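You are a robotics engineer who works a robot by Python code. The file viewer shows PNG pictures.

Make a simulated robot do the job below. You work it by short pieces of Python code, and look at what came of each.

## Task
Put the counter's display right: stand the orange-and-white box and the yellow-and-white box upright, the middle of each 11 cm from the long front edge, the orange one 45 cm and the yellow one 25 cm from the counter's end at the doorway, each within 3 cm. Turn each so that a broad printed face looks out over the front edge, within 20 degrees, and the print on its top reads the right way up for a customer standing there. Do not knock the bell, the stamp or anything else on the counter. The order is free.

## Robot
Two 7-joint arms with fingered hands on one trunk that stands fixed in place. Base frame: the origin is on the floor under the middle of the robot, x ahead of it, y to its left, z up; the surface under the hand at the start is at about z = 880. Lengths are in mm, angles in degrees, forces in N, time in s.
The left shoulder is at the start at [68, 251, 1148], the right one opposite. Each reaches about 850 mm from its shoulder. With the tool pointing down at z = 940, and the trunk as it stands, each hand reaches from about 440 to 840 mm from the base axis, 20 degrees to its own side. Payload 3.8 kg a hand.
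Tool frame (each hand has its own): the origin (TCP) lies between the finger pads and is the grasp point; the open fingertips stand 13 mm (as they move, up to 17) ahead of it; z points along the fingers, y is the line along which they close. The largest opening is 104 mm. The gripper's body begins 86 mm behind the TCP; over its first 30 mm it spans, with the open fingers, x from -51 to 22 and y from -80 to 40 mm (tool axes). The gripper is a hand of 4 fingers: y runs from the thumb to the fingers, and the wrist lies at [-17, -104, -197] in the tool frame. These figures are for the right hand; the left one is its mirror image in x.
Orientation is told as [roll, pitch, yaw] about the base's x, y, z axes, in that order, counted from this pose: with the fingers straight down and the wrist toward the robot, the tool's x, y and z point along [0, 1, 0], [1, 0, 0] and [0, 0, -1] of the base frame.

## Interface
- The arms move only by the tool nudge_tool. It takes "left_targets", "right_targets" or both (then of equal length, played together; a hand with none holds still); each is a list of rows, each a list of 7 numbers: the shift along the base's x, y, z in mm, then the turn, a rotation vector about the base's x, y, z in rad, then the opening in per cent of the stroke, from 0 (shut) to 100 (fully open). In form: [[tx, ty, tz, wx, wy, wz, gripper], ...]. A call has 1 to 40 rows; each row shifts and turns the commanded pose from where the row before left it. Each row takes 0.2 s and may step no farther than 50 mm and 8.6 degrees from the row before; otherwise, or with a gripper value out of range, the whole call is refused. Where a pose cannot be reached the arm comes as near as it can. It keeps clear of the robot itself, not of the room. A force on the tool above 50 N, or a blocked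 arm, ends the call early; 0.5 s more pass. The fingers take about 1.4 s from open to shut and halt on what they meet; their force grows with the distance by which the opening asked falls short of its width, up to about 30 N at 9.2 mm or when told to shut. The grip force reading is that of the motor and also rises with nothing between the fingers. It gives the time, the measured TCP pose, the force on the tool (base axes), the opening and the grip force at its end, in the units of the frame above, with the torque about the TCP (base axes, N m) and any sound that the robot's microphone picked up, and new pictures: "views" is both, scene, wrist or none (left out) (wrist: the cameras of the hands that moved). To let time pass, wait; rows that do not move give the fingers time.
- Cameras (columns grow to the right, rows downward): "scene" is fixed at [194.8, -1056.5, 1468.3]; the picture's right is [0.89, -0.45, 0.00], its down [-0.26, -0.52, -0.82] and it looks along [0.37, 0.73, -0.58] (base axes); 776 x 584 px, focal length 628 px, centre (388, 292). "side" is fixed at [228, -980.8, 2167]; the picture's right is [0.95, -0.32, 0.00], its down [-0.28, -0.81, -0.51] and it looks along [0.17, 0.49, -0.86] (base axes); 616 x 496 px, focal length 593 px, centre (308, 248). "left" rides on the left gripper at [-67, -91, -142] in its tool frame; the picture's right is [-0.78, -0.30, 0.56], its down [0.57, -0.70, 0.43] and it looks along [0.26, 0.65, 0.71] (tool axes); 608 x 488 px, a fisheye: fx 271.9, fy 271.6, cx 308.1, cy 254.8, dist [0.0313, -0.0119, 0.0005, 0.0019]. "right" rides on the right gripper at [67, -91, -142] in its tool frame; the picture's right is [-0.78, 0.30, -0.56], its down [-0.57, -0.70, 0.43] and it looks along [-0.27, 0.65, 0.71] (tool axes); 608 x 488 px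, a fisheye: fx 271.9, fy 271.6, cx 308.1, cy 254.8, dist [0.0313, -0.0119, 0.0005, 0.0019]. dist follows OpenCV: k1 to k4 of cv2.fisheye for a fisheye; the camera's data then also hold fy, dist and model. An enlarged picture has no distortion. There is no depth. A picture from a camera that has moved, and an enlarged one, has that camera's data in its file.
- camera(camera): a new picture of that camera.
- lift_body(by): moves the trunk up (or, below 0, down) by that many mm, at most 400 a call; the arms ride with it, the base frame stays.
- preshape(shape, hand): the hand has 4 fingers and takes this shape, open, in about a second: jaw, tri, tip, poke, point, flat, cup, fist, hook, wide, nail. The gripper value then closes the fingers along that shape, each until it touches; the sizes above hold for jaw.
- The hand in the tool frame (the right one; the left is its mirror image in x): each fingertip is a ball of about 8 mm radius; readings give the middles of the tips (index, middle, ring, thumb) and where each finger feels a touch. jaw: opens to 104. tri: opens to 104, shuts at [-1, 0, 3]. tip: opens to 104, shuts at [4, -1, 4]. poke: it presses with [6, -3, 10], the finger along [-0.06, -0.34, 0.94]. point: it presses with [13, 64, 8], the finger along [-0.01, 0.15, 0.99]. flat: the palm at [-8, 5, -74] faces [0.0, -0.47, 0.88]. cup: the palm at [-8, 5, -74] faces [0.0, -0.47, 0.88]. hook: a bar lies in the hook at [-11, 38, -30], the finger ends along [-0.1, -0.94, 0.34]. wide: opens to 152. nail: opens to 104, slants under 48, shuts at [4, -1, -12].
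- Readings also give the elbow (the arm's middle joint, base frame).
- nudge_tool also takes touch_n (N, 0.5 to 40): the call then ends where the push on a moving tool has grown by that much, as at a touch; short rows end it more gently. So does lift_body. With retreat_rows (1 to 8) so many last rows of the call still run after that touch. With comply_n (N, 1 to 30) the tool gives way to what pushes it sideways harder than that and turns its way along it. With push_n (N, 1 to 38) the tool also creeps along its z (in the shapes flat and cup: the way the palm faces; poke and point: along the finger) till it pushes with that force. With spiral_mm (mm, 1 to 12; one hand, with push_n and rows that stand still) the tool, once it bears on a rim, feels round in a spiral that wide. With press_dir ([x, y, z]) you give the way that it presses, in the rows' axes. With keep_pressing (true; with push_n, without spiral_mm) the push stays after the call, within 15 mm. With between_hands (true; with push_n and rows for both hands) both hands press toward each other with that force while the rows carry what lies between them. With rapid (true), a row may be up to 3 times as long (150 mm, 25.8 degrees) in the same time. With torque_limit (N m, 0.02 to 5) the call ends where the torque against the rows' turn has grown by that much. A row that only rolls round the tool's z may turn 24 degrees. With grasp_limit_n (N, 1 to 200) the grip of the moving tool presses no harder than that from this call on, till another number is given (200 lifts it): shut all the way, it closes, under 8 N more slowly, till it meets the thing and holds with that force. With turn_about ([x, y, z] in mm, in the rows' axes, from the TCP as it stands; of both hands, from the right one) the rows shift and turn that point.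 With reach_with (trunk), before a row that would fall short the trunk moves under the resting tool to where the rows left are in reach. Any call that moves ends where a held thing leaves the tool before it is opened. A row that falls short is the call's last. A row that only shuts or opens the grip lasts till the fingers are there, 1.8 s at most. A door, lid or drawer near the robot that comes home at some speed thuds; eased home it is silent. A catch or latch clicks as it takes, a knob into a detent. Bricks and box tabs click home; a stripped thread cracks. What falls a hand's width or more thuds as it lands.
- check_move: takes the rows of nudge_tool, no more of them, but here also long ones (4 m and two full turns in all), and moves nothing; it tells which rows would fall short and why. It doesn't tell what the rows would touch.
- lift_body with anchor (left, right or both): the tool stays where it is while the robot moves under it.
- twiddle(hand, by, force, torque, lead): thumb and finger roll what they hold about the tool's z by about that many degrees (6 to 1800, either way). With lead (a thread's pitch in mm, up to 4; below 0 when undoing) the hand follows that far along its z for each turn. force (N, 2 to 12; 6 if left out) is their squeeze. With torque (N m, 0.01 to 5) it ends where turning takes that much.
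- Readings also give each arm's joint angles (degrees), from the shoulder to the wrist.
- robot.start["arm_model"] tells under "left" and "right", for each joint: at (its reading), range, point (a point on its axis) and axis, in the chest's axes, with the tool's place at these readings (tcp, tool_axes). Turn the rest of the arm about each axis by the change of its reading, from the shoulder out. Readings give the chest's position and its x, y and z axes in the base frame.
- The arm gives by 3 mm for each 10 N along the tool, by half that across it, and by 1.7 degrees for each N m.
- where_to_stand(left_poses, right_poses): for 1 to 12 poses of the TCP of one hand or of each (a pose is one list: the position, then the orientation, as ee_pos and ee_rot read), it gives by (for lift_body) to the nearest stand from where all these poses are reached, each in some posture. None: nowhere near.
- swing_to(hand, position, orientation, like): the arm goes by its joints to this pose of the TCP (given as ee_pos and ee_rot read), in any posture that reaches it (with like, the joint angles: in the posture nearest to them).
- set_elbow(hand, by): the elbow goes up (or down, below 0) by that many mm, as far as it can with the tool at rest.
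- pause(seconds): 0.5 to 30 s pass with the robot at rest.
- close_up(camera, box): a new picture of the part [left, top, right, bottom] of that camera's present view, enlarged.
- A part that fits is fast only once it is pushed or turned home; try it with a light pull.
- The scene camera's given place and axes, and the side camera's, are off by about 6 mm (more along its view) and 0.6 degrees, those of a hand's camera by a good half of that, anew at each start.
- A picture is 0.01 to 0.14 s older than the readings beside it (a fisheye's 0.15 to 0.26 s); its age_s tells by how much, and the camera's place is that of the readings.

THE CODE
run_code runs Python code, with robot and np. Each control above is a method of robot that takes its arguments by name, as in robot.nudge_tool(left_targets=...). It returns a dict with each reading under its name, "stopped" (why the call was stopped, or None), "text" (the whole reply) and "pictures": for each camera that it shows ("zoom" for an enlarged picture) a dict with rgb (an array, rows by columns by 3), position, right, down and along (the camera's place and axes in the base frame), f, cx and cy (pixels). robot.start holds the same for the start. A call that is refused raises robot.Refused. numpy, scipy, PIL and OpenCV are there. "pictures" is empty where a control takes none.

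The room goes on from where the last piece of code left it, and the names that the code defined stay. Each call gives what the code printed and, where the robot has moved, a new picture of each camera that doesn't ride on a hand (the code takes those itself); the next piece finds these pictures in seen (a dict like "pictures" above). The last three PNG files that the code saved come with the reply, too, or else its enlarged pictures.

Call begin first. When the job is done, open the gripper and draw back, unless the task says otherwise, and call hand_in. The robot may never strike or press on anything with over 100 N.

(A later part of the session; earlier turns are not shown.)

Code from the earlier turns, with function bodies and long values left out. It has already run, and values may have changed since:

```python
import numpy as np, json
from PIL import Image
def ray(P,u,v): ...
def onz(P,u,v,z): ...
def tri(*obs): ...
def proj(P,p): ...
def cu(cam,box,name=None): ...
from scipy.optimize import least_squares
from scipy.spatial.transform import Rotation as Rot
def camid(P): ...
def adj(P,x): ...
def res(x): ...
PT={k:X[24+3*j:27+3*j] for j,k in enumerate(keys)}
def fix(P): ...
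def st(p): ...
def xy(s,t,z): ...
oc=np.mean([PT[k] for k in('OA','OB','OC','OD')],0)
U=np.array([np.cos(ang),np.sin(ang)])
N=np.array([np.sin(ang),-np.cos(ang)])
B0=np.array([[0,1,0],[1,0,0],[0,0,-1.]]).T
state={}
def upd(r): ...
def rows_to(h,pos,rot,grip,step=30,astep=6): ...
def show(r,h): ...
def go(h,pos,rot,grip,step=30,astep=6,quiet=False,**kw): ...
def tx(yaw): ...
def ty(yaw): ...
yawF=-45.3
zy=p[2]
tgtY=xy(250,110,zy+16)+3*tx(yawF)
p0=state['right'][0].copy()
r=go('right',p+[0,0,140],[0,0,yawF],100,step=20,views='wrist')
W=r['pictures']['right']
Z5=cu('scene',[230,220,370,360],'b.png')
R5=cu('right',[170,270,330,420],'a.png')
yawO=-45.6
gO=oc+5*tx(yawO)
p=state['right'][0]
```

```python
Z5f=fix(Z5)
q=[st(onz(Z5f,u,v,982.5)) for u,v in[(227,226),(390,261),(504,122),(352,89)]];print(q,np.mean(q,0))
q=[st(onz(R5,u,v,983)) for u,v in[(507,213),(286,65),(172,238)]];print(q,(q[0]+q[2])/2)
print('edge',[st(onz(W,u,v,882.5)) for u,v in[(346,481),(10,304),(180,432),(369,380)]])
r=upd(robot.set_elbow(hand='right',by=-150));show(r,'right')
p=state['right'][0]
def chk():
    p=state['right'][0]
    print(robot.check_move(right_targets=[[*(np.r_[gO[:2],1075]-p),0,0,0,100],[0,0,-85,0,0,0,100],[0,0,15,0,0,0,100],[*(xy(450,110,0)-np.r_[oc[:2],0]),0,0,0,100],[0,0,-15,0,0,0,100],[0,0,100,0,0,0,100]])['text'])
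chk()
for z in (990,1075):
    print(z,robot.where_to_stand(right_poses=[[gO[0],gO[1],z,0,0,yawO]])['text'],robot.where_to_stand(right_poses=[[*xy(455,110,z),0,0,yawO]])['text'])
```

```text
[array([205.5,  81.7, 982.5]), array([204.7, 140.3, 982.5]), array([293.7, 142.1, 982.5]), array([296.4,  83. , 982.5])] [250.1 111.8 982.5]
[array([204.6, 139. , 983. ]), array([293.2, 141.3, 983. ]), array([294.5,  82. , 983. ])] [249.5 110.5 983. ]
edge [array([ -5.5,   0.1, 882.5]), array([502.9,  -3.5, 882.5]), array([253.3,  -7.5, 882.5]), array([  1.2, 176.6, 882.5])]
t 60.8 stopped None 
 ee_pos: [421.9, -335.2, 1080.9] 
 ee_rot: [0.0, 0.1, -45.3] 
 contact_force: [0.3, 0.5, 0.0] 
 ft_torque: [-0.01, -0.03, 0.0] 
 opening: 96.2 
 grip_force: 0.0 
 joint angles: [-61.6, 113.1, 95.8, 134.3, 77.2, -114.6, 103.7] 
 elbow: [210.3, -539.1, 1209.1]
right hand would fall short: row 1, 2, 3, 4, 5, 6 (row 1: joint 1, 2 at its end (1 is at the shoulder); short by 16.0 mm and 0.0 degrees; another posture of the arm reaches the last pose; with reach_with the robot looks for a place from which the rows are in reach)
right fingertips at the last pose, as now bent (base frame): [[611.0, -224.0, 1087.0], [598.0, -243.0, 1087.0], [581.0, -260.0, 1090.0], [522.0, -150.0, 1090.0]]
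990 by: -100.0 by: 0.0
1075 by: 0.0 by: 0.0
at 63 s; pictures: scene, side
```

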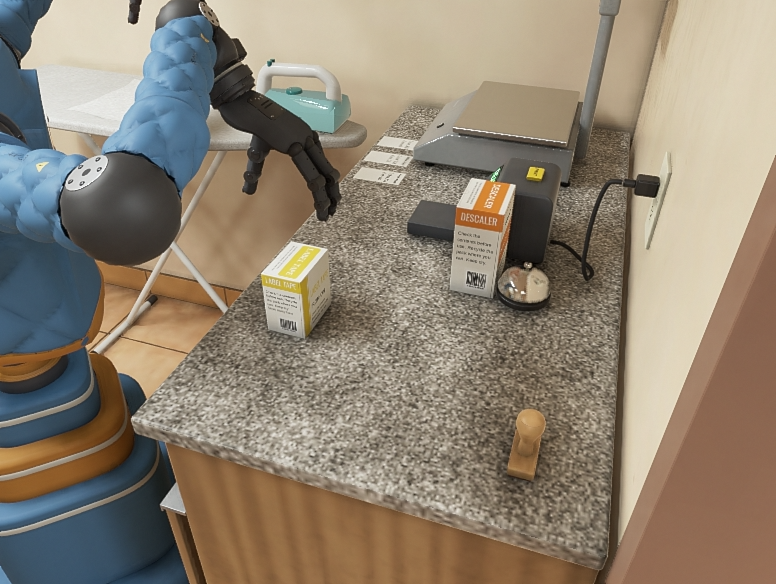

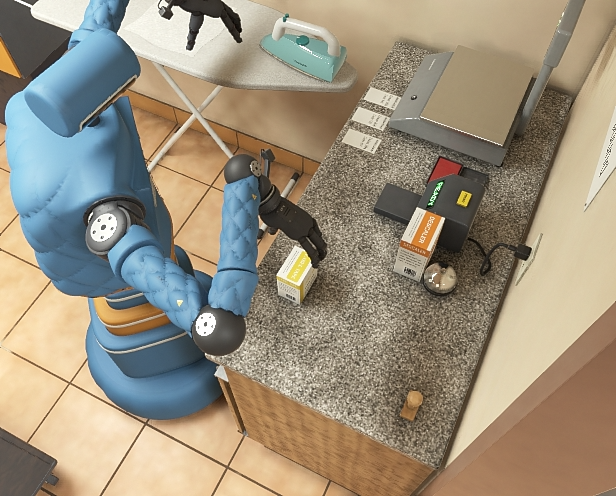

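```python
AM=robot.start['arm_model']['right']
def fk(q,chest=None):
    rr=state['r']; cp=np.array(rr['chest position']);CA=np.array(rr['chest axes']).T
    R=np.eye(3);t=np.zeros(3);pts=[]
    for i in range(7):
        a=np.array(AM['axis'][i]);p=np.array(AM['point'][i])
        pts.append(cp+CA@(R@p+t))
        Ri=Rot.from_rotvec(a/np.linalg.norm(a)*np.radians(q[i]-AM['at'][i])).as_matrix()
        t=R@(p-Ri@p)+t;R=R@Ri
    return cp+CA@(R@np.array(AM['tcp'])+t),CA@R@np.array(AM['tool_axes']).T,np.array(pts)
q0=np.array(state['r']['right_joint angles']);print(fk(q0)[0],fk(q0)[2][3])
lo,hi=np.array(AM['range']).T
def ik(pos,rot,qi,w=0.02):
    Rt=Rot.from_euler('xyz',rot,degrees=True).as_matrix()@B0
    def f(q):
        p,R,_=fk(q);return np.r_[p-pos,300*Rot.from_matrix(R@Rt.T).as_rotvec(),w*(q-qi)]
    s=least_squares(f,np.clip(qi,lo+3,hi-3),bounds=(lo+2,hi-2));return s.x,np.linalg.norm(s.fun[:6])
for pos in([gO[0],gO[1],1075],[gO[0],gO[1],990],xy(455,110,990),xy(400,200,1120)):
    for qi in([80,30,0,60,80,-90,60],[110,40,-50,60,80,-90,70],[50,30,30,60,80,-90,60]):
        q,e=ik(np.array(pos),[0,0,yawO],np.array(qi,float));print(np.array(pos),q,round(e,1),fk(q)[2][3], np.linalg.norm(fk(q)[2][5]-fk(q)[2][1]).round())
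p=state['right'][0]
print(robot.check_move(right_targets=[[347-p[0],-503-p[1],0,0,0,np.radians(45),100],[200,50,0,0,0,0,100],[gO[0]-547,gO[1]+453,0,0,0,np.radians(-45),100],[0,0,-90,0,0,0,100]])['text'])
```

```text
[ 417.5 -333.5 1084. ] [ 209.1 -534.2 1208.3]
[ 720.  -363.8 1075. ] [ 93.2  24.6 -48.7  52.1  27.  -97.8  53.8] 0.0 [ 369.9 -363.3 1147.5] 583.0
[ 720.  -363.8 1075. ] [104.2  29.6 -77.6  52.1  51.1 -90.3  63. ] 0.0 [ 358.7 -383.3 1191.6] 583.0
[ 720.  -363.8 1075. ] [  89.    20.2  -34.5   52.1   13.7 -100.    47.8] 0.0 [ 375.5 -345.1 1129.3] 583.0
[ 720.  -363.8  990. ] [ 82.7  26.7 -47.7  57.8  24.9 -93.2  58.4] 0.0 [ 360.2 -374.7 1094.1] 571.0
[ 720.  -363.8  990. ] [ 95.6  32.4 -78.3  57.8  48.4 -85.1  69.3] 0.0 [ 354.6 -397.8 1147.4] 571.0
[ 720.  -363.8  990. ] [ 78.   21.7 -33.2  57.8  12.  -95.5  51.6] 0.0 [ 363.5 -353.5 1072.2] 571.0
[ 564.3 -193.4  990. ] [  94.1   32.5  -79.4  103.5   53.6 -113.   106. ] 0.0 [ 354.2 -398.2 1139.4] 431.0
[ 564.3 -193.4  990. ] [  94.1   32.5  -79.4  103.5   53.6 -113.   106. ] 0.0 [ 354.2 -398.2 1139.4] 431.0
[ 564.3 -193.4  990. ] [  94.1   32.5  -79.4  103.5   53.6 -113.   106. ] 0.0 [ 354.2 -398.2 1139.4] 431.0
[ 588.5 -296.1 1120. ] [ 107.7   41.7  -74.9   93.7   59.8 -113.    84.9] 0.0 [ 321.1 -442.2 1204.5] 467.0
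[ 588.5 -296.1 1120. ] [ 107.7   41.7  -74.9   93.7   59.8 -113.    84.9] 0.0 [ 321.1 -442.2 1204.5] 467.0
[ 588.5 -296.1 1120. ] [ 107.7   41.7  -74.9   93.7   59.8 -113.    84.9] 0.0 [ 321.1 -442.2 1204.5] 467.0
every row is in reach
right fingertips at the last pose, as now bent (base frame): [[767.0, -394.0, 988.0], [754.0, -414.0, 988.0], [737.0, -430.0, 991.0], [677.0, -320.0, 991.0]]
at 65 s; pictures: scene, side
```

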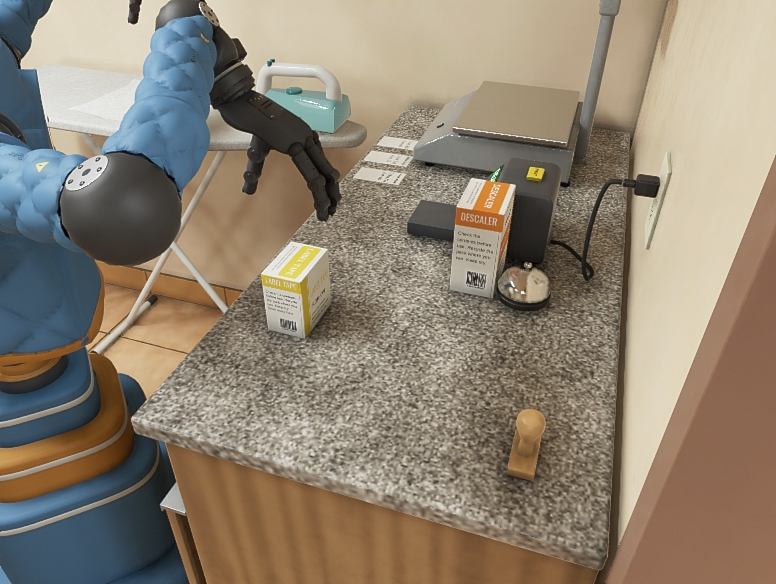

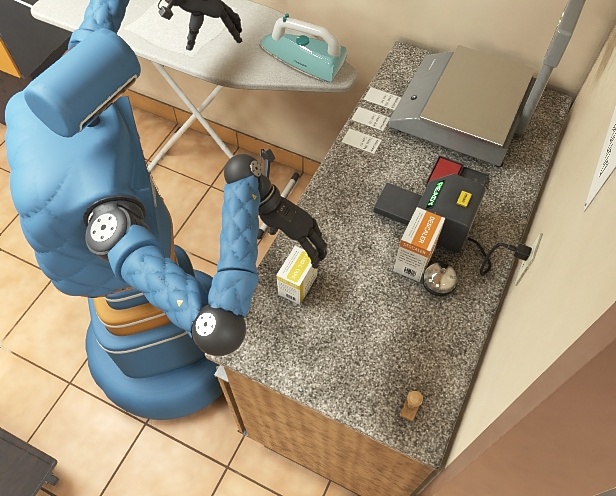

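```python
r=go('right',[347,-503,1100],[0,0,0],100,step=20,astep=5)
p=state['right'][0]
print(robot.check_move(right_targets=[[547-p[0],-453-p[1],10,0,0,0,100],[gO[0]-547,gO[1]+453,-25,0,0,np.radians(-45),100],[0,0,-95,0,0,0,100],[0,0,15,0,0,0,100],[*(xy(450,110,0)-np.r_[oc[:2],0]),0,0,0,100],[0,0,-15,0,0,0,100],[0,0,100,0,0,0,100]])['text'])
r=go('right',[447,-478,1110],[0,0,0],100,step=15)
r=go('right',[547,-453,1110],[0,0,0],100,step=15)
```

```text
t 69.7 stopped None 
 ee_pos: [346.9, -504.3, 1100.4] 
 ee_rot: [-0.1, 0.1, 0.0] 
 contact_force: [-0.4, 0.2, -0.3] 
 ft_torque: [-0.04, 0.03, 0.0] 
 opening: 96.2 
 grip_force: 0.0 
 joint angles: [-43.3, 73.4, 93.1, 121.7, 92.0, -94.5, 15.0] 
 elbow: [18.1, -566.9, 1103.3]
right hand would fall short: row 2, 3, 4, 5, 6, 7 (row 2: joint 1, 2 at its end (1 is at the shoulder); short by 11.0 mm and 2.0 degrees; another posture of the arm reaches the last pose; with reach_with the robot looks for a place from which the rows are in reach)
right fingertips at the last pose, as now bent (base frame): [[611.0, -222.0, 1087.0], [598.0, -242.0, 1087.0], [581.0, -259.0, 1090.0], [522.0, -149.0, 1090.0]]
t 72.1 stopped None 
 ee_pos: [447.7, -474.1, 1110.9] 
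 ee_rot: [0.1, 0.0, -0.2] 
 contact_force: [-0.1, 0.2, 0.4] 
 ft_torque: [0.01, -0.01, -0.02] 
 opening: 96.2 
 grip_force: 0.0 
 joint angles: [-44.7, 89.6, 82.4, 112.0, 87.4, -83.9, 22.0] 
 elbow: [93.4, -572.3, 1165.1]
t 74.3 stopped None 
 ee_pos: [544.6, -457.3, 1108.6] 
 ee_rot: [0.1, 0.0, -0.2] 
 contact_force: [0.6, -0.5, 0.8] 
 ft_torque: [0.01, -0.02, 0.0] 
 opening: 96.2 
 grip_force: 0.0 
 joint angles: [-48.1, 105.7, 76.1, 96.1, 87.5, -73.9, 22.5] 
 elbow: [168.5, -551.6, 1207.4]
at 75 s; pictures: scene, side
```

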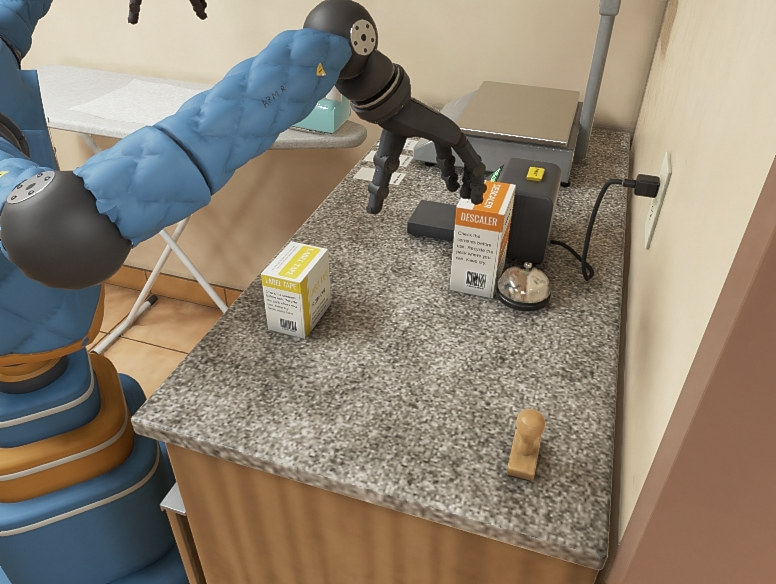

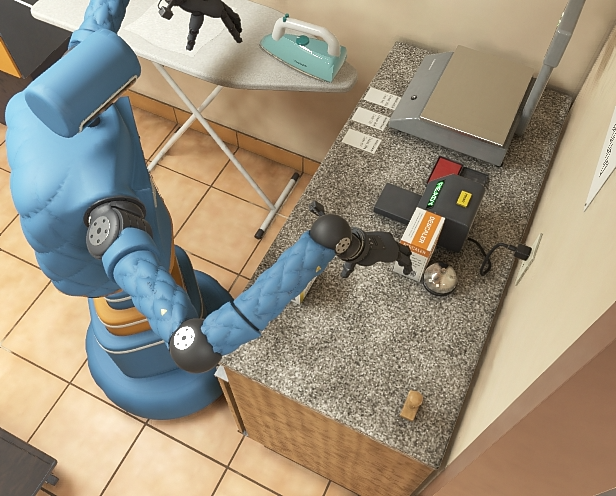

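```python
q0=np.array(state['r']['right_joint angles'])
for pos,rot in(([560,-440,1130],[0,0,-10]),([600,-400,1140],[0,0,-30])):
  for qi in([105,55,-75,90,75,-90,40],[80,55,-50,90,65,-90,40]):
    q1,e=ik(np.array(pos),rot,np.array(qi,float));print('q1',q1,round(e,1))
    for f in np.linspace(0,1,6):
        p,R,pts=fk(q0+(q1-q0)*f);print('  tcp',p,'st',st(p)[:2],'elbow',pts[3])
```

```text
q1 [107.7  68.1 -71.5  94.1  74.7 -87.3  33.4] 0.0
  tcp [ 540.9 -453.7 1111.7] st [255.3 278.6] elbow [ 165.9 -551.1 1209.3]
  tcp [ 496.9 -539.8 1118.8] st [163.5 308.8] elbow [ 113.3 -564.6 1202.8]
  tcp [ 473.7 -571.3 1090.7] st [124.8 314.8] elbow [  93.8 -570.8 1165.6]
  tcp [ 491.8 -544.9 1065. ] st [156.2 308.8] elbow [ 117.7 -567.9 1132.3]
  tcp [ 531.2 -487.2 1076.5] st [224.9 295.6] elbow [ 168.  -555.9 1135.2]
  tcp [ 560. -440. 1130.] st [278.5 282.2] elbow [ 209.7 -537.1 1185.5]
q1 [ 89.1  63.3 -45.5  94.1  66.2 -96.4  30.2] 0.0
  tcp [ 540.9 -453.7 1111.7] st [255.3 278.6] elbow [ 165.9 -551.1 1209.3]
  tcp [ 493.5 -545.9 1121.1] st [156.8 310.7] elbow [ 113.2 -565.4 1197.5]
  tcp [ 465.  -584.1 1094.6] st [109.7 317.8] elbow [  93.5 -571.2 1156.3]
  tcp [ 478.9 -564.9 1066.7] st [133.  313.9] elbow [ 117.5 -566.6 1116.1]
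  tcp [ 521.4 -506.6 1074.7] st [204.2 302.4] elbow [ 173.4 -551.6 1107.7]
  tcp [ 560. -440. 1130.] st [278.5 282.2] elbow [ 232.2 -527.2 1147. ]
q1 [110.7  55.  -75.5  88.4  64.1 -97.1  56.3] 0.0
  tcp [ 540.9 -453.7 1111.7] st [255.3 278.6] elbow [ 165.9 -551.1 1209.3]
  tcp [ 487.6 -560.3 1104.1] st [142.4 316.8] elbow [ 107.1 -567.3 1189.6]
  tcp [ 468.9 -585.4 1053.2] st [111.5 321.5] elbow [  98.  -570.6 1136.3]
  tcp [ 507.8 -533.7 1020.3] st [175.5 312.1] elbow [ 146.3 -558.5 1099.8]
  tcp [ 565.5 -452.4 1049.8] st [273.7 294.9] elbow [ 220.4 -532.4 1120.9]
  tcp [ 600. -400. 1140.] st [335.1 281.9] elbow [ 268.2 -496.3 1205.2]
q1 [  95.8   50.6  -52.4   88.4   52.5 -106.3   50.5] 0.0
  tcp [ 540.9 -453.7 1111.7] st [255.3 278.6] elbow [ 165.9 -551.1 1209.3]
  tcp [ 483.  -570.2 1108. ] st [132.3 320.6] elbow [ 106.1 -568.  1185.3]
  tcp [ 456.1 -606.4 1057.8] st [ 87.6 327.4] elbow [  94.9 -570.4 1127.6]
  tcp [ 490.5 -564.8 1019.5] st [141.3 322. ] elbow [ 142.3 -556.2 1082.1]
  tcp [ 554.8 -480.9 1045. ] st [246.  307.7] elbow [ 223.  -525.9 1089.3]
  tcp [ 600. -400. 1140.] st [335.1 281.9] elbow [ 290.5 -482.8 1161.7]
at 75 s; pictures: none, as the robot has not moved
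```

```python
r=go('right',[545,-455,1140],[0,0,0],100,step=15,quiet=True)
r=upd(robot.swing_to(hand='right',position=[560,-440,1150],orientation=[0,0,-10],like=[110,68,-72,94,75,-88,33]));show(r,'right')
chk0=state['right'][0]
print(robot.check_move(right_targets=[[gO[0]-chk0[0],gO[1]-chk0[1],1085-chk0[2],0,0,np.radians(yawO+10),100],[0,0,-95,0,0,0,100],[0,0,15,0,0,0,100],[*(xy(450,110,0)-np.r_[oc[:2],0]),0,0,0,100],[0,0,-15,0,0,0,100],[0,0,100,0,0,0,100]])['text'])
```

```text
Traceback (most recent call last):
  File "code24", line 3, in <module>
    r=upd(robot.swing_to(hand='right',position=[560,-440,1150],orientation=[0,0,-10],like=[110,68,-72,94,75,-88,33]));show(r,'right')
          ~~~~~~~~~~~~~~^^^^^^^^^^^^^^^^^^^^^^^^^^^^^^^^^^^^^^^^^^^^^^^^^^^^^^^^^^^^^^^^^^^^^^^^^^^^^^^^^^^^^^^^^^^^
Refused: it found no way there; nothing moved
at 78 s; pictures: scene, side
```

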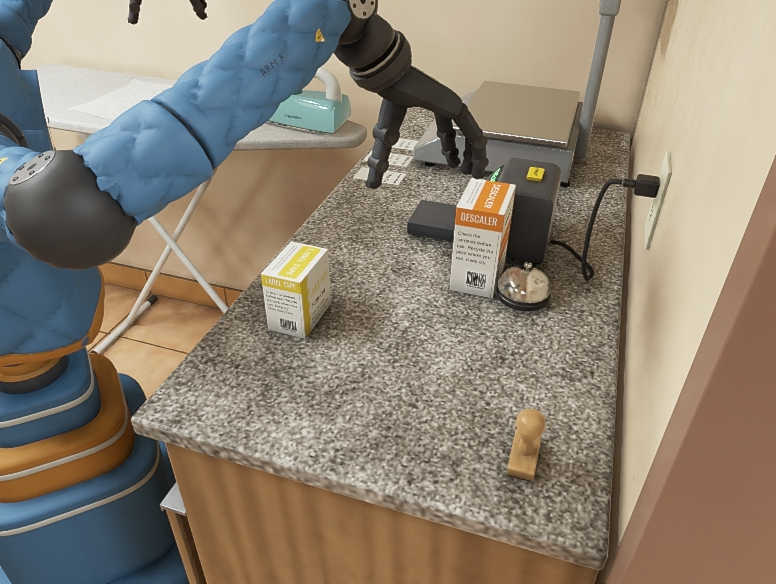

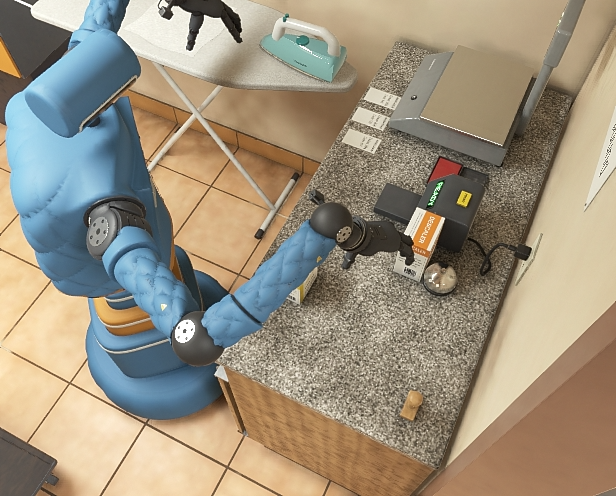

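```python
r=go('right',[440,-478,1130],[0,0,0],100,step=15)
q0=np.array(state['r']['right_joint angles'])
for pos,rot in(([470,-478,1140],[0,0,0]),):
  for qi in(q0+[140,-8,-140,0,0,0,0],q0+[110,-10,-110,0,0,0,0]):
    q1,e=ik(np.array(pos),rot,np.array(qi,float));print('q1',q1,round(e,1))
    for f in np.linspace(0,1,6):
        p,R,pts=fk(q0+(q1-q0)*f);print('  tcp',p,'st',st(p)[:2],'elbow',pts[3])
```

```text
t 82.4 stopped None 
 ee_pos: [441.2, -477.7, 1128.8] 
 ee_rot: [-0.3, 0.0, -0.1] 
 contact_force: [0.2, 0.2, 0.4] 
 ft_torque: [0.0, 0.01, -0.03] 
 opening: 96.2 
 grip_force: 0.1 
 joint angles: [-36.4, 90.4, 77.6, 110.8, 88.6, -86.9, 21.2] 
 elbow: [95.0, -573.8, 1165.7]
q1 [104.   83.6 -62.4 103.7  86.3 -88.3  19.5] 0.0
  tcp [ 437.8 -475.1 1132.3] st [167.  221.2] elbow [  93.  -570.8 1168.1]
  tcp [ 437.1 -487.  1128.7] st [158.1 229.2] elbow [  89.9 -571.4 1161.2]
  tcp [ 441.6 -490.5 1124.1] st [158.9 234.8] elbow [  94.2 -571.2 1153.6]
  tcp [ 450.9 -486.5 1122.8] st [168.2 238.6] elbow [ 104.9 -570.2 1150.7]
  tcp [ 461.8 -480.1 1127.9] st [180.5 241.7] elbow [ 117.8 -568.3 1156.1]
  tcp [ 470. -478. 1140.] st [187.8 245.9] elbow [ 127.1 -566.1 1170.7]
q1 [ 77.9  80.1 -32.2 103.7  82.4 -93.6  18.9] 0.0
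  tcp [ 437.8 -475.1 1132.3] st [167.  221.2] elbow [  93.  -570.8 1168.1]
  tcp [ 433.4 -493.2 1129.7] st [151.1 231.1] elbow [  87.8 -571.6 1158. ]
  tcp [ 435.2 -500.9 1124.7] st [147.  237.8] elbow [  91.6 -571.4 1146.2]
  tcp [ 443.8 -498.4 1122.2] st [154.8 242. ] elbow [ 104.3 -570.  1137.9]
  tcp [ 456.7 -489.  1126.6] st [170.7 244.4] elbow [ 123.  -567.3 1138.2]
  tcp [ 470. -478. 1140.] st [187.8 245.9] elbow [ 142.3 -563.5 1149.8]
at 83 s; pictures: scene, side
```

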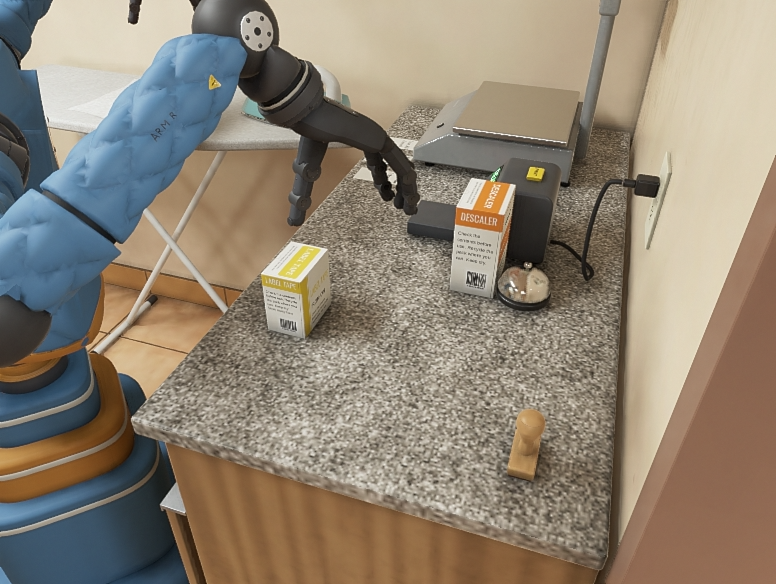

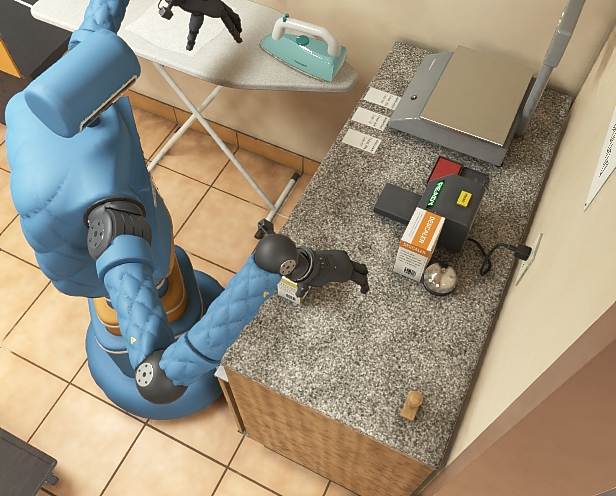

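```python
r=upd(robot.swing_to(hand='right',position=[470,-478,1140],orientation=[0,0,0],like=[104,83.6,-62.4,103.7,86.3,-88.3,19.5]));show(r,'right')
chk0=state['right'][0]
print(robot.check_move(right_targets=[[gO[0]-chk0[0],gO[1]-chk0[1],1095-chk0[2],0,0,np.radians(yawO),100],[0,0,-105,0,0,0,100],[0,0,15,0,0,0,100],[*(xy(450,110,0)-np.r_[oc[:2],0]),0,0,0,100],[0,0,-15,0,0,0,100],[0,0,100,0,0,0,100]])['text'])
```

```text
t 90.7 stopped None 
 ee_pos: [467.9, -477.5, 1138.8] 
 ee_rot: [0.3, 0.2, 0.2] 
 contact_force: [-1.1, 0.7, -0.7] 
 ft_torque: [0.0, -0.01, 0.02] 
 opening: 96.2 
 grip_force: 0.0 
 joint angles: [-66.3, 96.2, 109.7, 104.0, 87.8, -89.4, 19.7] 
 elbow: [126.5, -566.7, 1165.6]
right hand would fall short: row 1, 2, 3, 6 (row 1: joint 2 at its end (1 is at the shoulder); short by 17.0 mm and 3.0 degrees; another posture of the arm reaches the last pose; with reach_with the robot looks for a place from which the rows are in reach)
right fingertips at the last pose, as now bent (base frame): [[613.0, -225.0, 1087.0], [600.0, -244.0, 1087.0], [583.0, -261.0, 1090.0], [524.0, -151.0, 1090.0]]
at 91 s; pictures: scene, side
```

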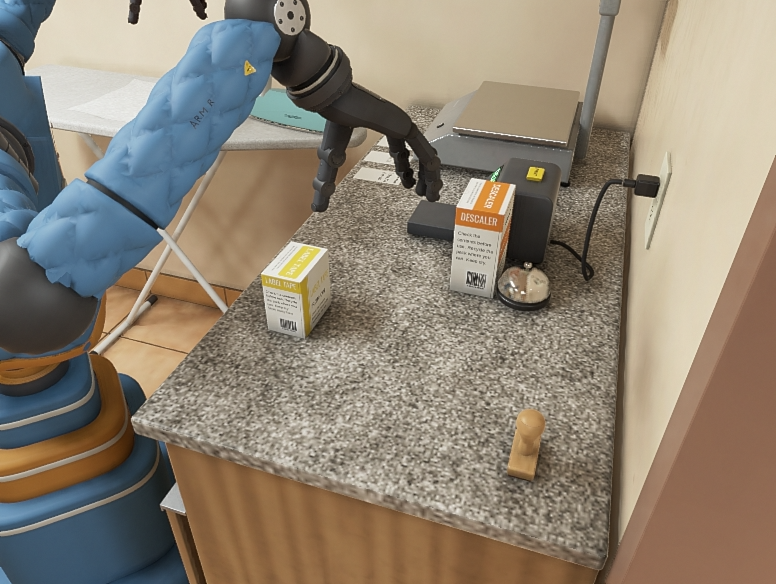

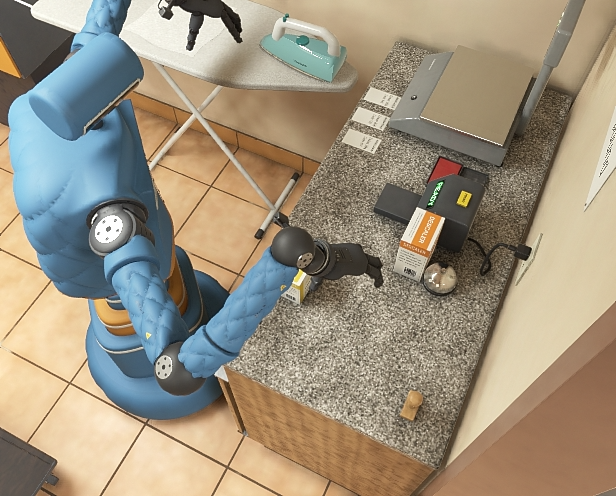

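```python
r=upd(robot.lift_body(by=-100,anchor='both'));print(r['text'])
def chk():
    c,e=state['right']
    print(robot.check_move(right_targets=[[gO[0]-c[0],gO[1]-c[1],1075-c[2],0,0,np.radians(yawO-e[2]),100],[0,0,-85,0,0,0,100],[0,0,15,0,0,0,100],[*(xy(450,110,0)-np.r_[oc[:2],0]),0,0,0,100],[0,0,-15,0,0,0,100],[0,0,100,0,0,0,100]])['text'])
chk()
```

```text
time: 95.6
left_ee_pos: [388.1, 200.9, 1197.5]
left_ee_rot: [-0.1, 0.0, 0.0]
left_contact_force: [-0.3, 0.0, 0.4]
left_ft_torque: [-0.03, -0.04, -0.04]
left_opening: 103.8
left_grip_force: 0.1
left_shape: jaw
left_fingertips: [[-11.8, 59.2, 3.2], [11.3, 59.8, 4.0], [35.4, 59.2, -0.6], [-0.6, -59.6, 0.6]]
left_joint angles: [147.4, 45.5, -64.9, 112.0, 107.1, -115.4, 71.6]
left_elbow: [275.4, 461.4, 1222.4]
right_ee_pos: [470.0, -479.0, 1140.4]
right_ee_rot: [0.3, 0.1, 0.2]
right_contact_force: [-0.3, -0.2, -0.1]
right_ft_torque: [0.04, -0.01, -0.02]
right_opening: 96.2
right_grip_force: 0.0
right_shape: jaw
right_fingertips: [[10.8, 54.4, 4.6], [-10.9, 59.2, 3.6], [-35.3, 59.9, 1.1], [0.9, -60.0, 1.4]]
right_joint angles: [-51.9, 104.6, 120.2, 94.9, 88.6, -108.4, 18.4]
right_elbow: [194.8, -556.1, 1097.1]
trunk travel left (down, up): [-192.0, 564.0]
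chest position: [89.9, -0.6, 1043.7]
chest axes: [[0.9726, 0.0002, -0.2325], [0.0, 1.0, 0.0007], [0.2325, -0.0007, 0.9726]]
right hand would fall short: row 1, 6 (row 1: joint 2 at its end (1 is at the shoulder); short by 12.0 mm and 2.0 degrees; another posture of the arm reaches the last pose; with reach_with the robot looks for a place from which the rows are in reach)
right fingertips at the last pose, as now bent (base frame): [[611.0, -224.0, 1086.0], [598.0, -242.0, 1086.0], [581.0, -260.0, 1089.0], [522.0, -149.0, 1089.0]]
at 96 s; pictures: scene, side
```

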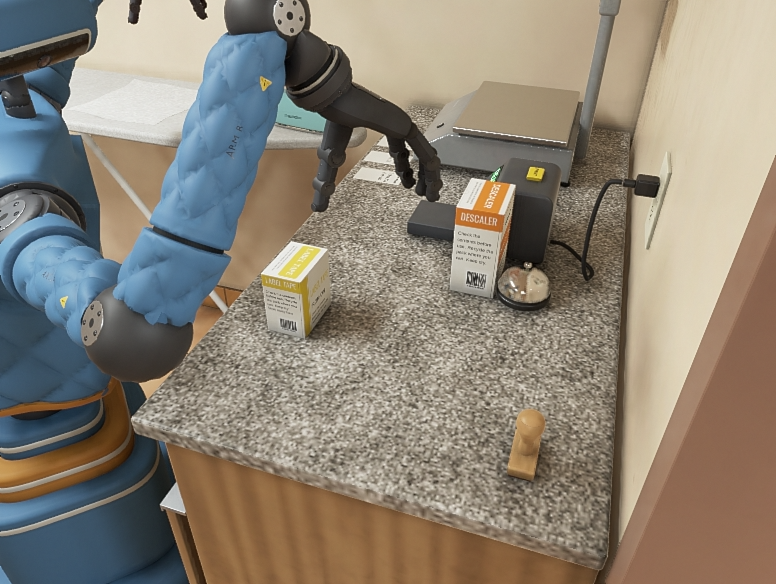

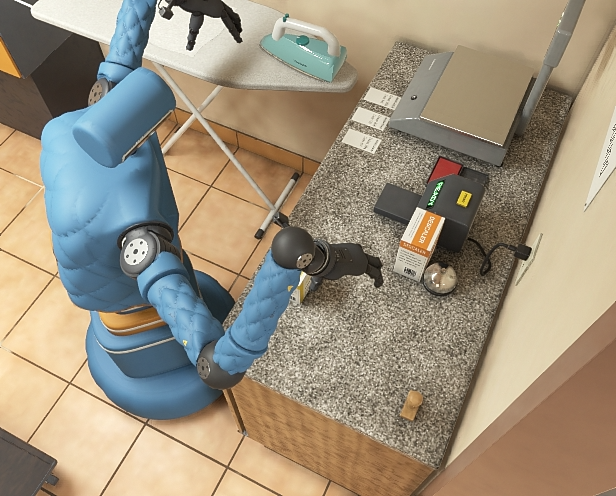

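```python
Us=np.r_[U,0];Ns=np.r_[N,0]
print('orange',st(oc),st(gO))
c,e=state['right']
H1=np.r_[gO[:2],1075]-70*Us
H2=np.r_[gO[:2],1030]-10*Us
G=np.r_[gO[:2],988]
def seq(pts,yaw0,yaw1,g=100):
    c=state['right'][0];rows=[]
    for i,p in enumerate(pts):
        rows.append([*(np.array(p)-c),0,0,np.radians(yaw1-yaw0) if i==0 else 0,g]);c=np.array(p)
    return robot.check_move(right_targets=rows)['text']
T=xy(450,110,988)+5*Us
print(seq([H1,H2,G,G+[0,0,15],T+[0,0,15],T,T+[0,0,45],T+[0,0,70]],e[2],yawO))
r=upd(robot.preshape(shape='jaw',hand='right'))
r=go('right',H1-30*Us+[0,0,15],[0,0,yawO],100,step=15,astep=4,grasp_limit_n=200,views='wrist')
print(r['right_fingertips'])
W=r['pictures']['right'];Image.fromarray(W['rgb']).save('r.png')
```

```text
orange [ 440.8  340.6 1030.8] [ 445.8  340.6 1030.8]
right hand would fall short: row 8 (row 8: joint 2, 6 at its end (1 is at the shoulder); short by 25.0 mm and 0.0 degrees; another posture of the arm reaches the last pose; with reach_with the robot looks for a place from which the rows are in reach)
right fingertips at the last pose, as now bent (base frame): [[611.0, -223.0, 1054.0], [597.0, -242.0, 1054.0], [581.0, -260.0, 1057.0], [522.0, -149.0, 1057.0]]
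t 103.5 stopped None 
 ee_pos: [649.9, -432.9, 1089.0] 
 ee_rot: [-0.2, -0.1, -45.5] 
 contact_force: [0.4, -0.7, 0.4] 
 ft_torque: [0.05, -0.03, 0.0] 
 opening: 96.2 
 grip_force: 0.0 
 joint angles: [-45.4, 131.8, 85.5, 74.1, 69.4, -99.6, 63.1] 
 elbow: [311.1, -468.1, 1160.1]
[[10.8, 54.4, 4.6], [-10.9, 59.2, 3.6], [-35.3, 59.9, 1.1], [0.9, -60.0, 1.4]]
at 104 s; pictures: scene, side, r.png
```

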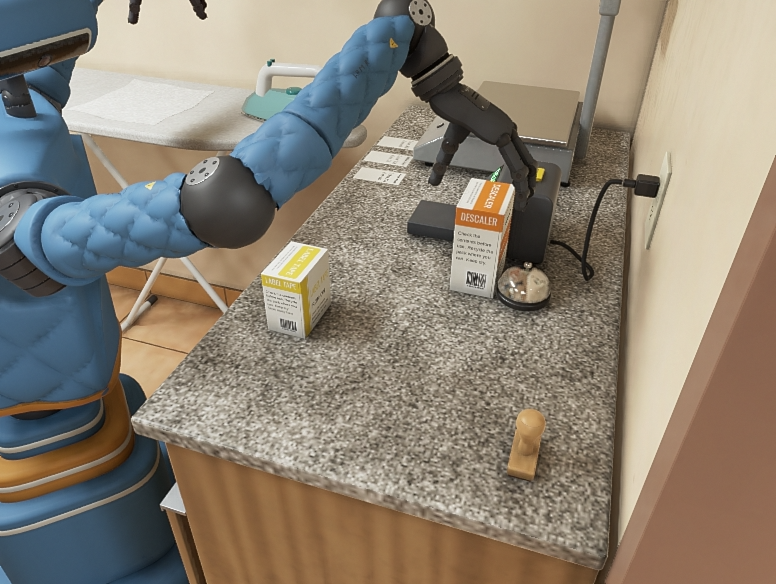

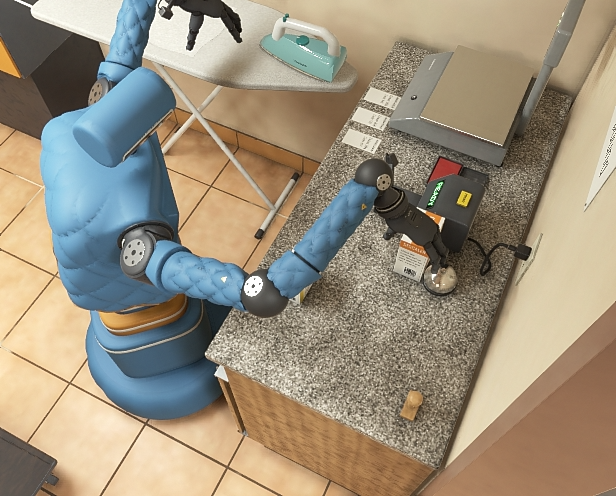

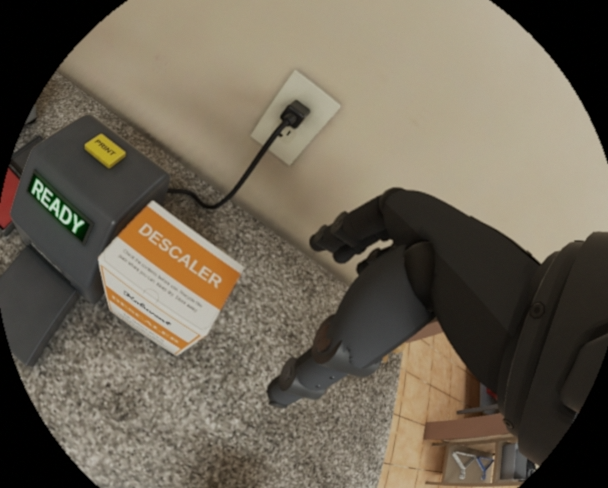

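```python
R6=cu('right',[85,185,260,365],'a.png')
for k in('OA','OB','OC','OD','OAb'):print(k,proj(R6,PT[k]))
for u,v in[(207,331),(243,267),(153,201),(98,260)]:print(st(onz(W,u,v,1031)))
```

```text
OA [453.4 436.3]
OB [562.6 263.9]
OC [302.6  88.1]
OD [110.1 240.7]
OAb [369.5 501.7]
[ 389.9  309.8 1031. ]
[ 390.2  375.7 1031. ]
[ 488.8  376.2 1031. ]
[ 488.5  305.4 1031. ]
at 106 s; pictures: a.png
```

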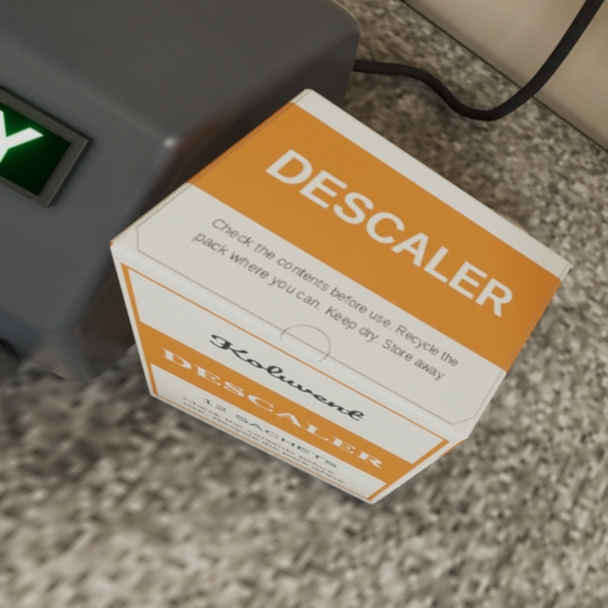

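```python
yawO=-45.3
G=xy(444,341.5,988)
for pt,stp in((xy(385,341.5,1070),12),(xy(432,341.5,1030),8),(G,8)):
    r=go('right',pt,[0,0,yawO],100,step=stp,touch_n=4,quiet=True)
    print(r['stopped'],st(r['right_ee_pos']),r['right_ee_rot'],r['right_joint angles'],r.get('right_touch'))
    if r['stopped']:break
W=robot.camera(camera='right')['pictures']['right'];Image.fromarray(W['rgb']).save('r.png')
P=cu('scene',[400,130,600,330],'b.png')
```

```text
None [ 385.2  340.7 1069.6] [-0.2, -0.1, -45.5] [-48.2, 136.7, 84.3, 70.1, 69.4, -96.7, 65.4] None
None [ 431.6  340.3 1033. ] [-0.2, -0.1, -45.5] [-52.4, 142.3, 82.6, 66.1, 68.9, -92.6, 69.0] None
stopped in row 6 (right hand): the force on the tool changed by as much as was asked; the commanded pose now lies on the row's line, as far along as the tool got [443.7 343.8 988.8] [0.2, 0.2, -44.9] [-55.4, 141.9, 80.2, 68.3, 68.8, -88.3, 72.5] [[11.8, 31.4, -40.2], None, None, [3.3, -37.3, -40.5]]
at 119 s; pictures: scene, side, r.png, b.png
```

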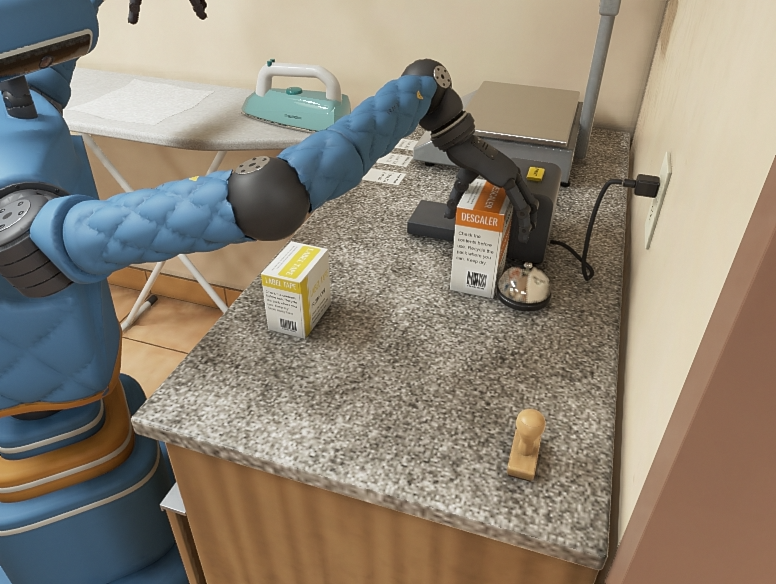

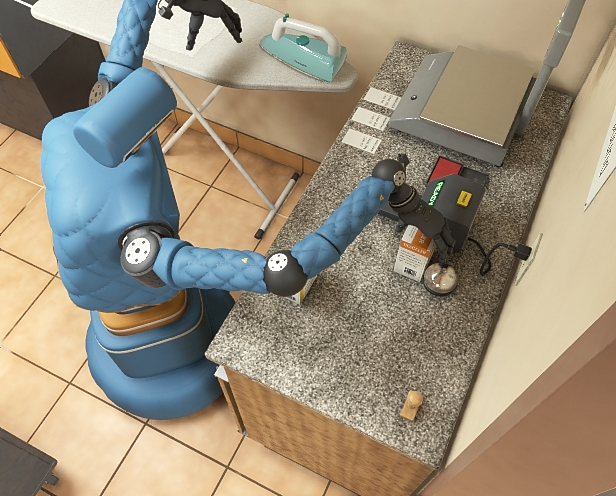

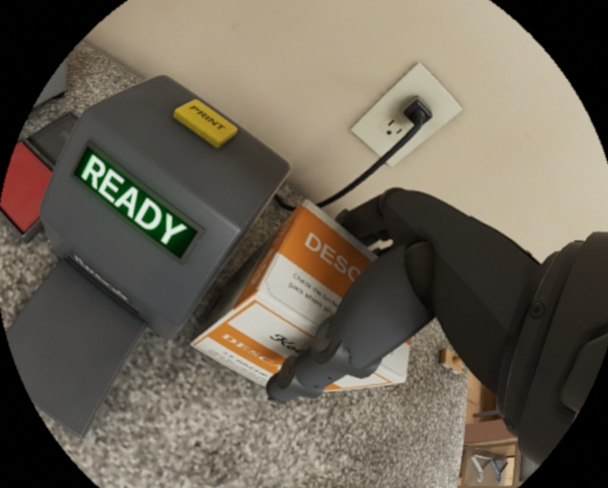

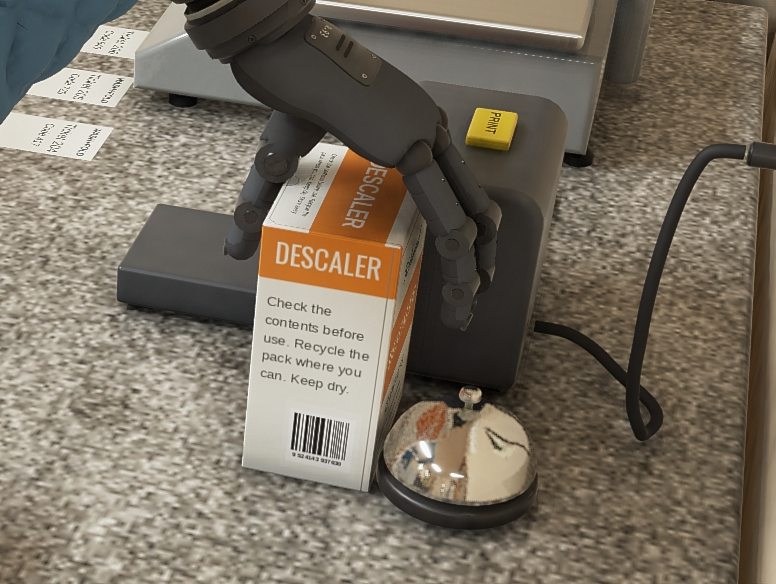

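```python
r=go('right',xy(444,341,999.5),[0,0,yawO],100,step=4);print(r.get('right_touch'))
r=upd(robot.nudge_tool(right_targets=[[0,0,0,0,0,0,82]],grasp_limit_n=20));print(r['right_opening'],r['right_fingertips'],r.get('right_touch'))
r=upd(robot.nudge_tool(right_targets=[[0,0,0,0,0,0,0]]*3,grasp_limit_n=20,views='wrist'))
show(r,'right');print(r['right_fingertips'],r.get('right_touch'))
Image.fromarray(r['pictures']['right']['rgb']).save('r.png')
r=upd(robot.pause(seconds=1)); print(r['right_mean force'],r['right_opening'],r['right_grip_force'],r.get('right_touch'))
P=cu('scene',[400,130,600,330],'b.png')
```

```text
t 121.7 stopped None 
 ee_pos: [717.8, -365.8, 999.9] 
 ee_rot: [0.2, 0.3, -45.4] 
 contact_force: [0.4, -0.8, 0.7] 
 ft_torque: [-0.02, 0.0, 0.0] 
 opening: 96.0 
 grip_force: 0.1 
 joint angles: [-54.2, 142.3, 80.3, 68.0, 69.3, -89.6, 72.5] 
 elbow: [360.5, -426.0, 1136.6]
None
84.4 [[11.1, 49.5, 5.0], [-10.9, 50.4, 3.9], [-33.9, 49.0, 0.6], [0.4, -50.2, 2.9]] None
t 124.8 stopped None 
 ee_pos: [717.5, -365.5, 999.6] 
 ee_rot: [0.2, 0.2, -45.5] 
 contact_force: [-1.2, -0.7, -0.2] 
 ft_torque: [0.01, -0.04, 0.0] 
 opening: 63.1 
 grip_force: 20.2 
 joint angles: [-54.2, 142.3, 80.2, 68.1, 69.3, -89.7, 72.5] 
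 elbow: [361.5, -425.6, 1137.5]
[[9.5, 38.8, 3.9], [-11.0, 39.9, 4.0], [-32.8, 40.5, 0.6], [-0.3, -39.8, 3.3]] [[9.7, 34.2, 4.3], [-11.1, 33.7, 4.1], [-32.7, 34.3, 0.6], [0.3, -34.8, 3.2]]
[-1.17, 0.77, 0.24] 62.9 19.9 [[9.4, 34.1, 3.8], [-11.3, 33.9, 4.0], [-33.3, 34.2, 1.4], [0.1, -35.0, 2.5]]
at 126 s; pictures: scene, side, r.png, b.png
```

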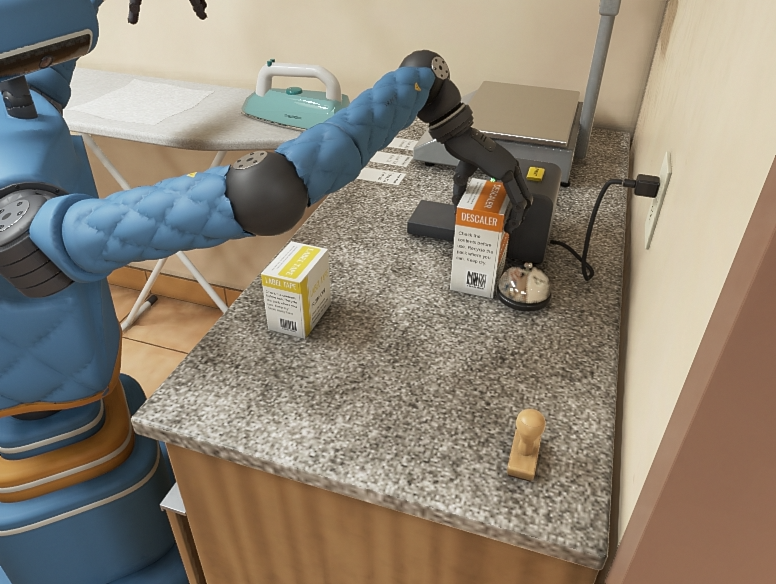

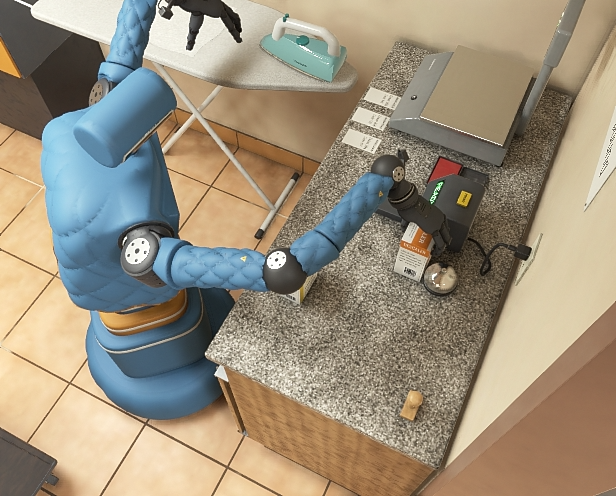

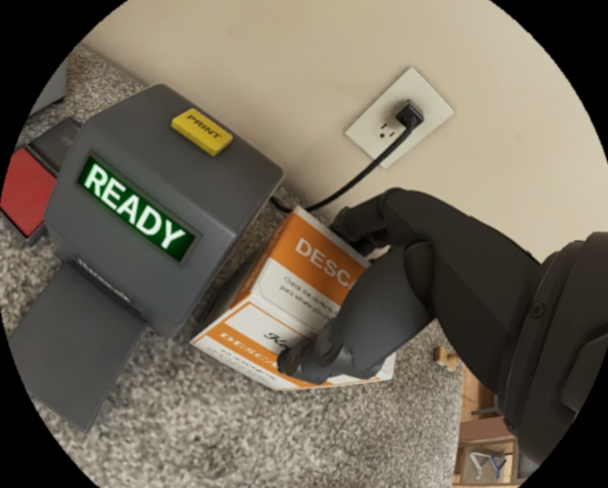

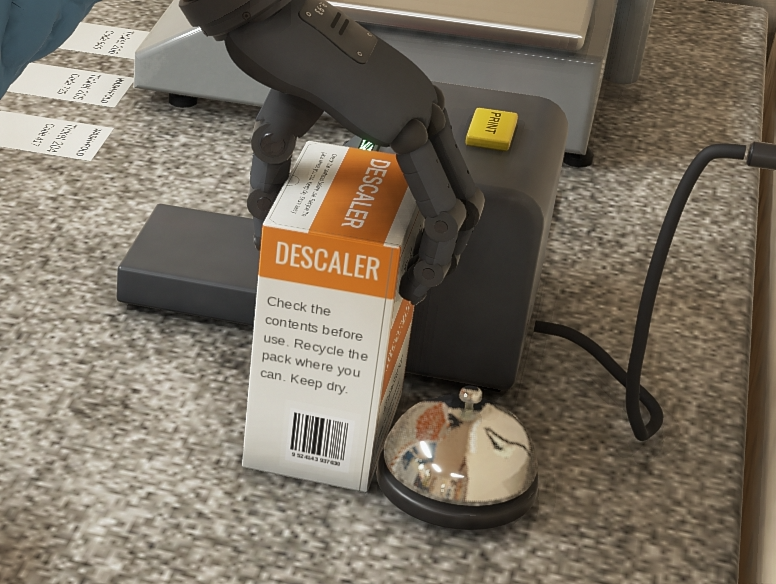

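```python
zo=state['right'][0][2]
rows=[[*(np.array([0,0,2.5])-1.0*Ns),0,0,0,0]]*2+[[*(np.array([0,0,3])-4*Ns-1.5*Us),0,0,0,0]]*3
r=upd(robot.nudge_tool(right_targets=[[float(a) for a in x] for x in rows]));show(r,'right');print(st(r['right_ee_pos']),r.get('right_touch'))
r=upd(robot.pause(seconds=0.8)); print(r['right_mean force'],r['right_opening'],r['right_grip_force'],r.get('right_touch'))
W=robot.camera(camera='right')['pictures']['right'];Image.fromarray(W['rgb']).save('r.png')
P=cu('scene',[400,130,600,330],'b.png')
```

```text
t 127.2 stopped None 
 ee_pos: [705.3, -360.0, 1013.5] 
 ee_rot: [0.3, -0.2, -45.4] 
 contact_force: [0.2, -0.5, -4.6] 
 ft_torque: [-0.02, 0.01, 0.01] 
 opening: 62.8 
 grip_force: 19.9 
 joint angles: [-52.2, 141.3, 80.3, 71.3, 69.8, -91.8, 73.9] 
 elbow: [354.4, -430.5, 1145.9]
[ 438.1  327.6 1013.5] [[10.9, 34.2, 3.9], [-11.2, 33.6, 4.0], [-32.6, 33.7, 1.4], [0.5, -34.2, 2.8]]
[0.07, -0.28, -4.32] 62.8 20.1 [[10.2, 34.0, 4.5], [-11.5, 34.2, 4.2], [-32.3, 33.5, 1.0], [0.0, -35.0, 2.4]]
at 128 s; pictures: scene, side, r.png, b.png
```

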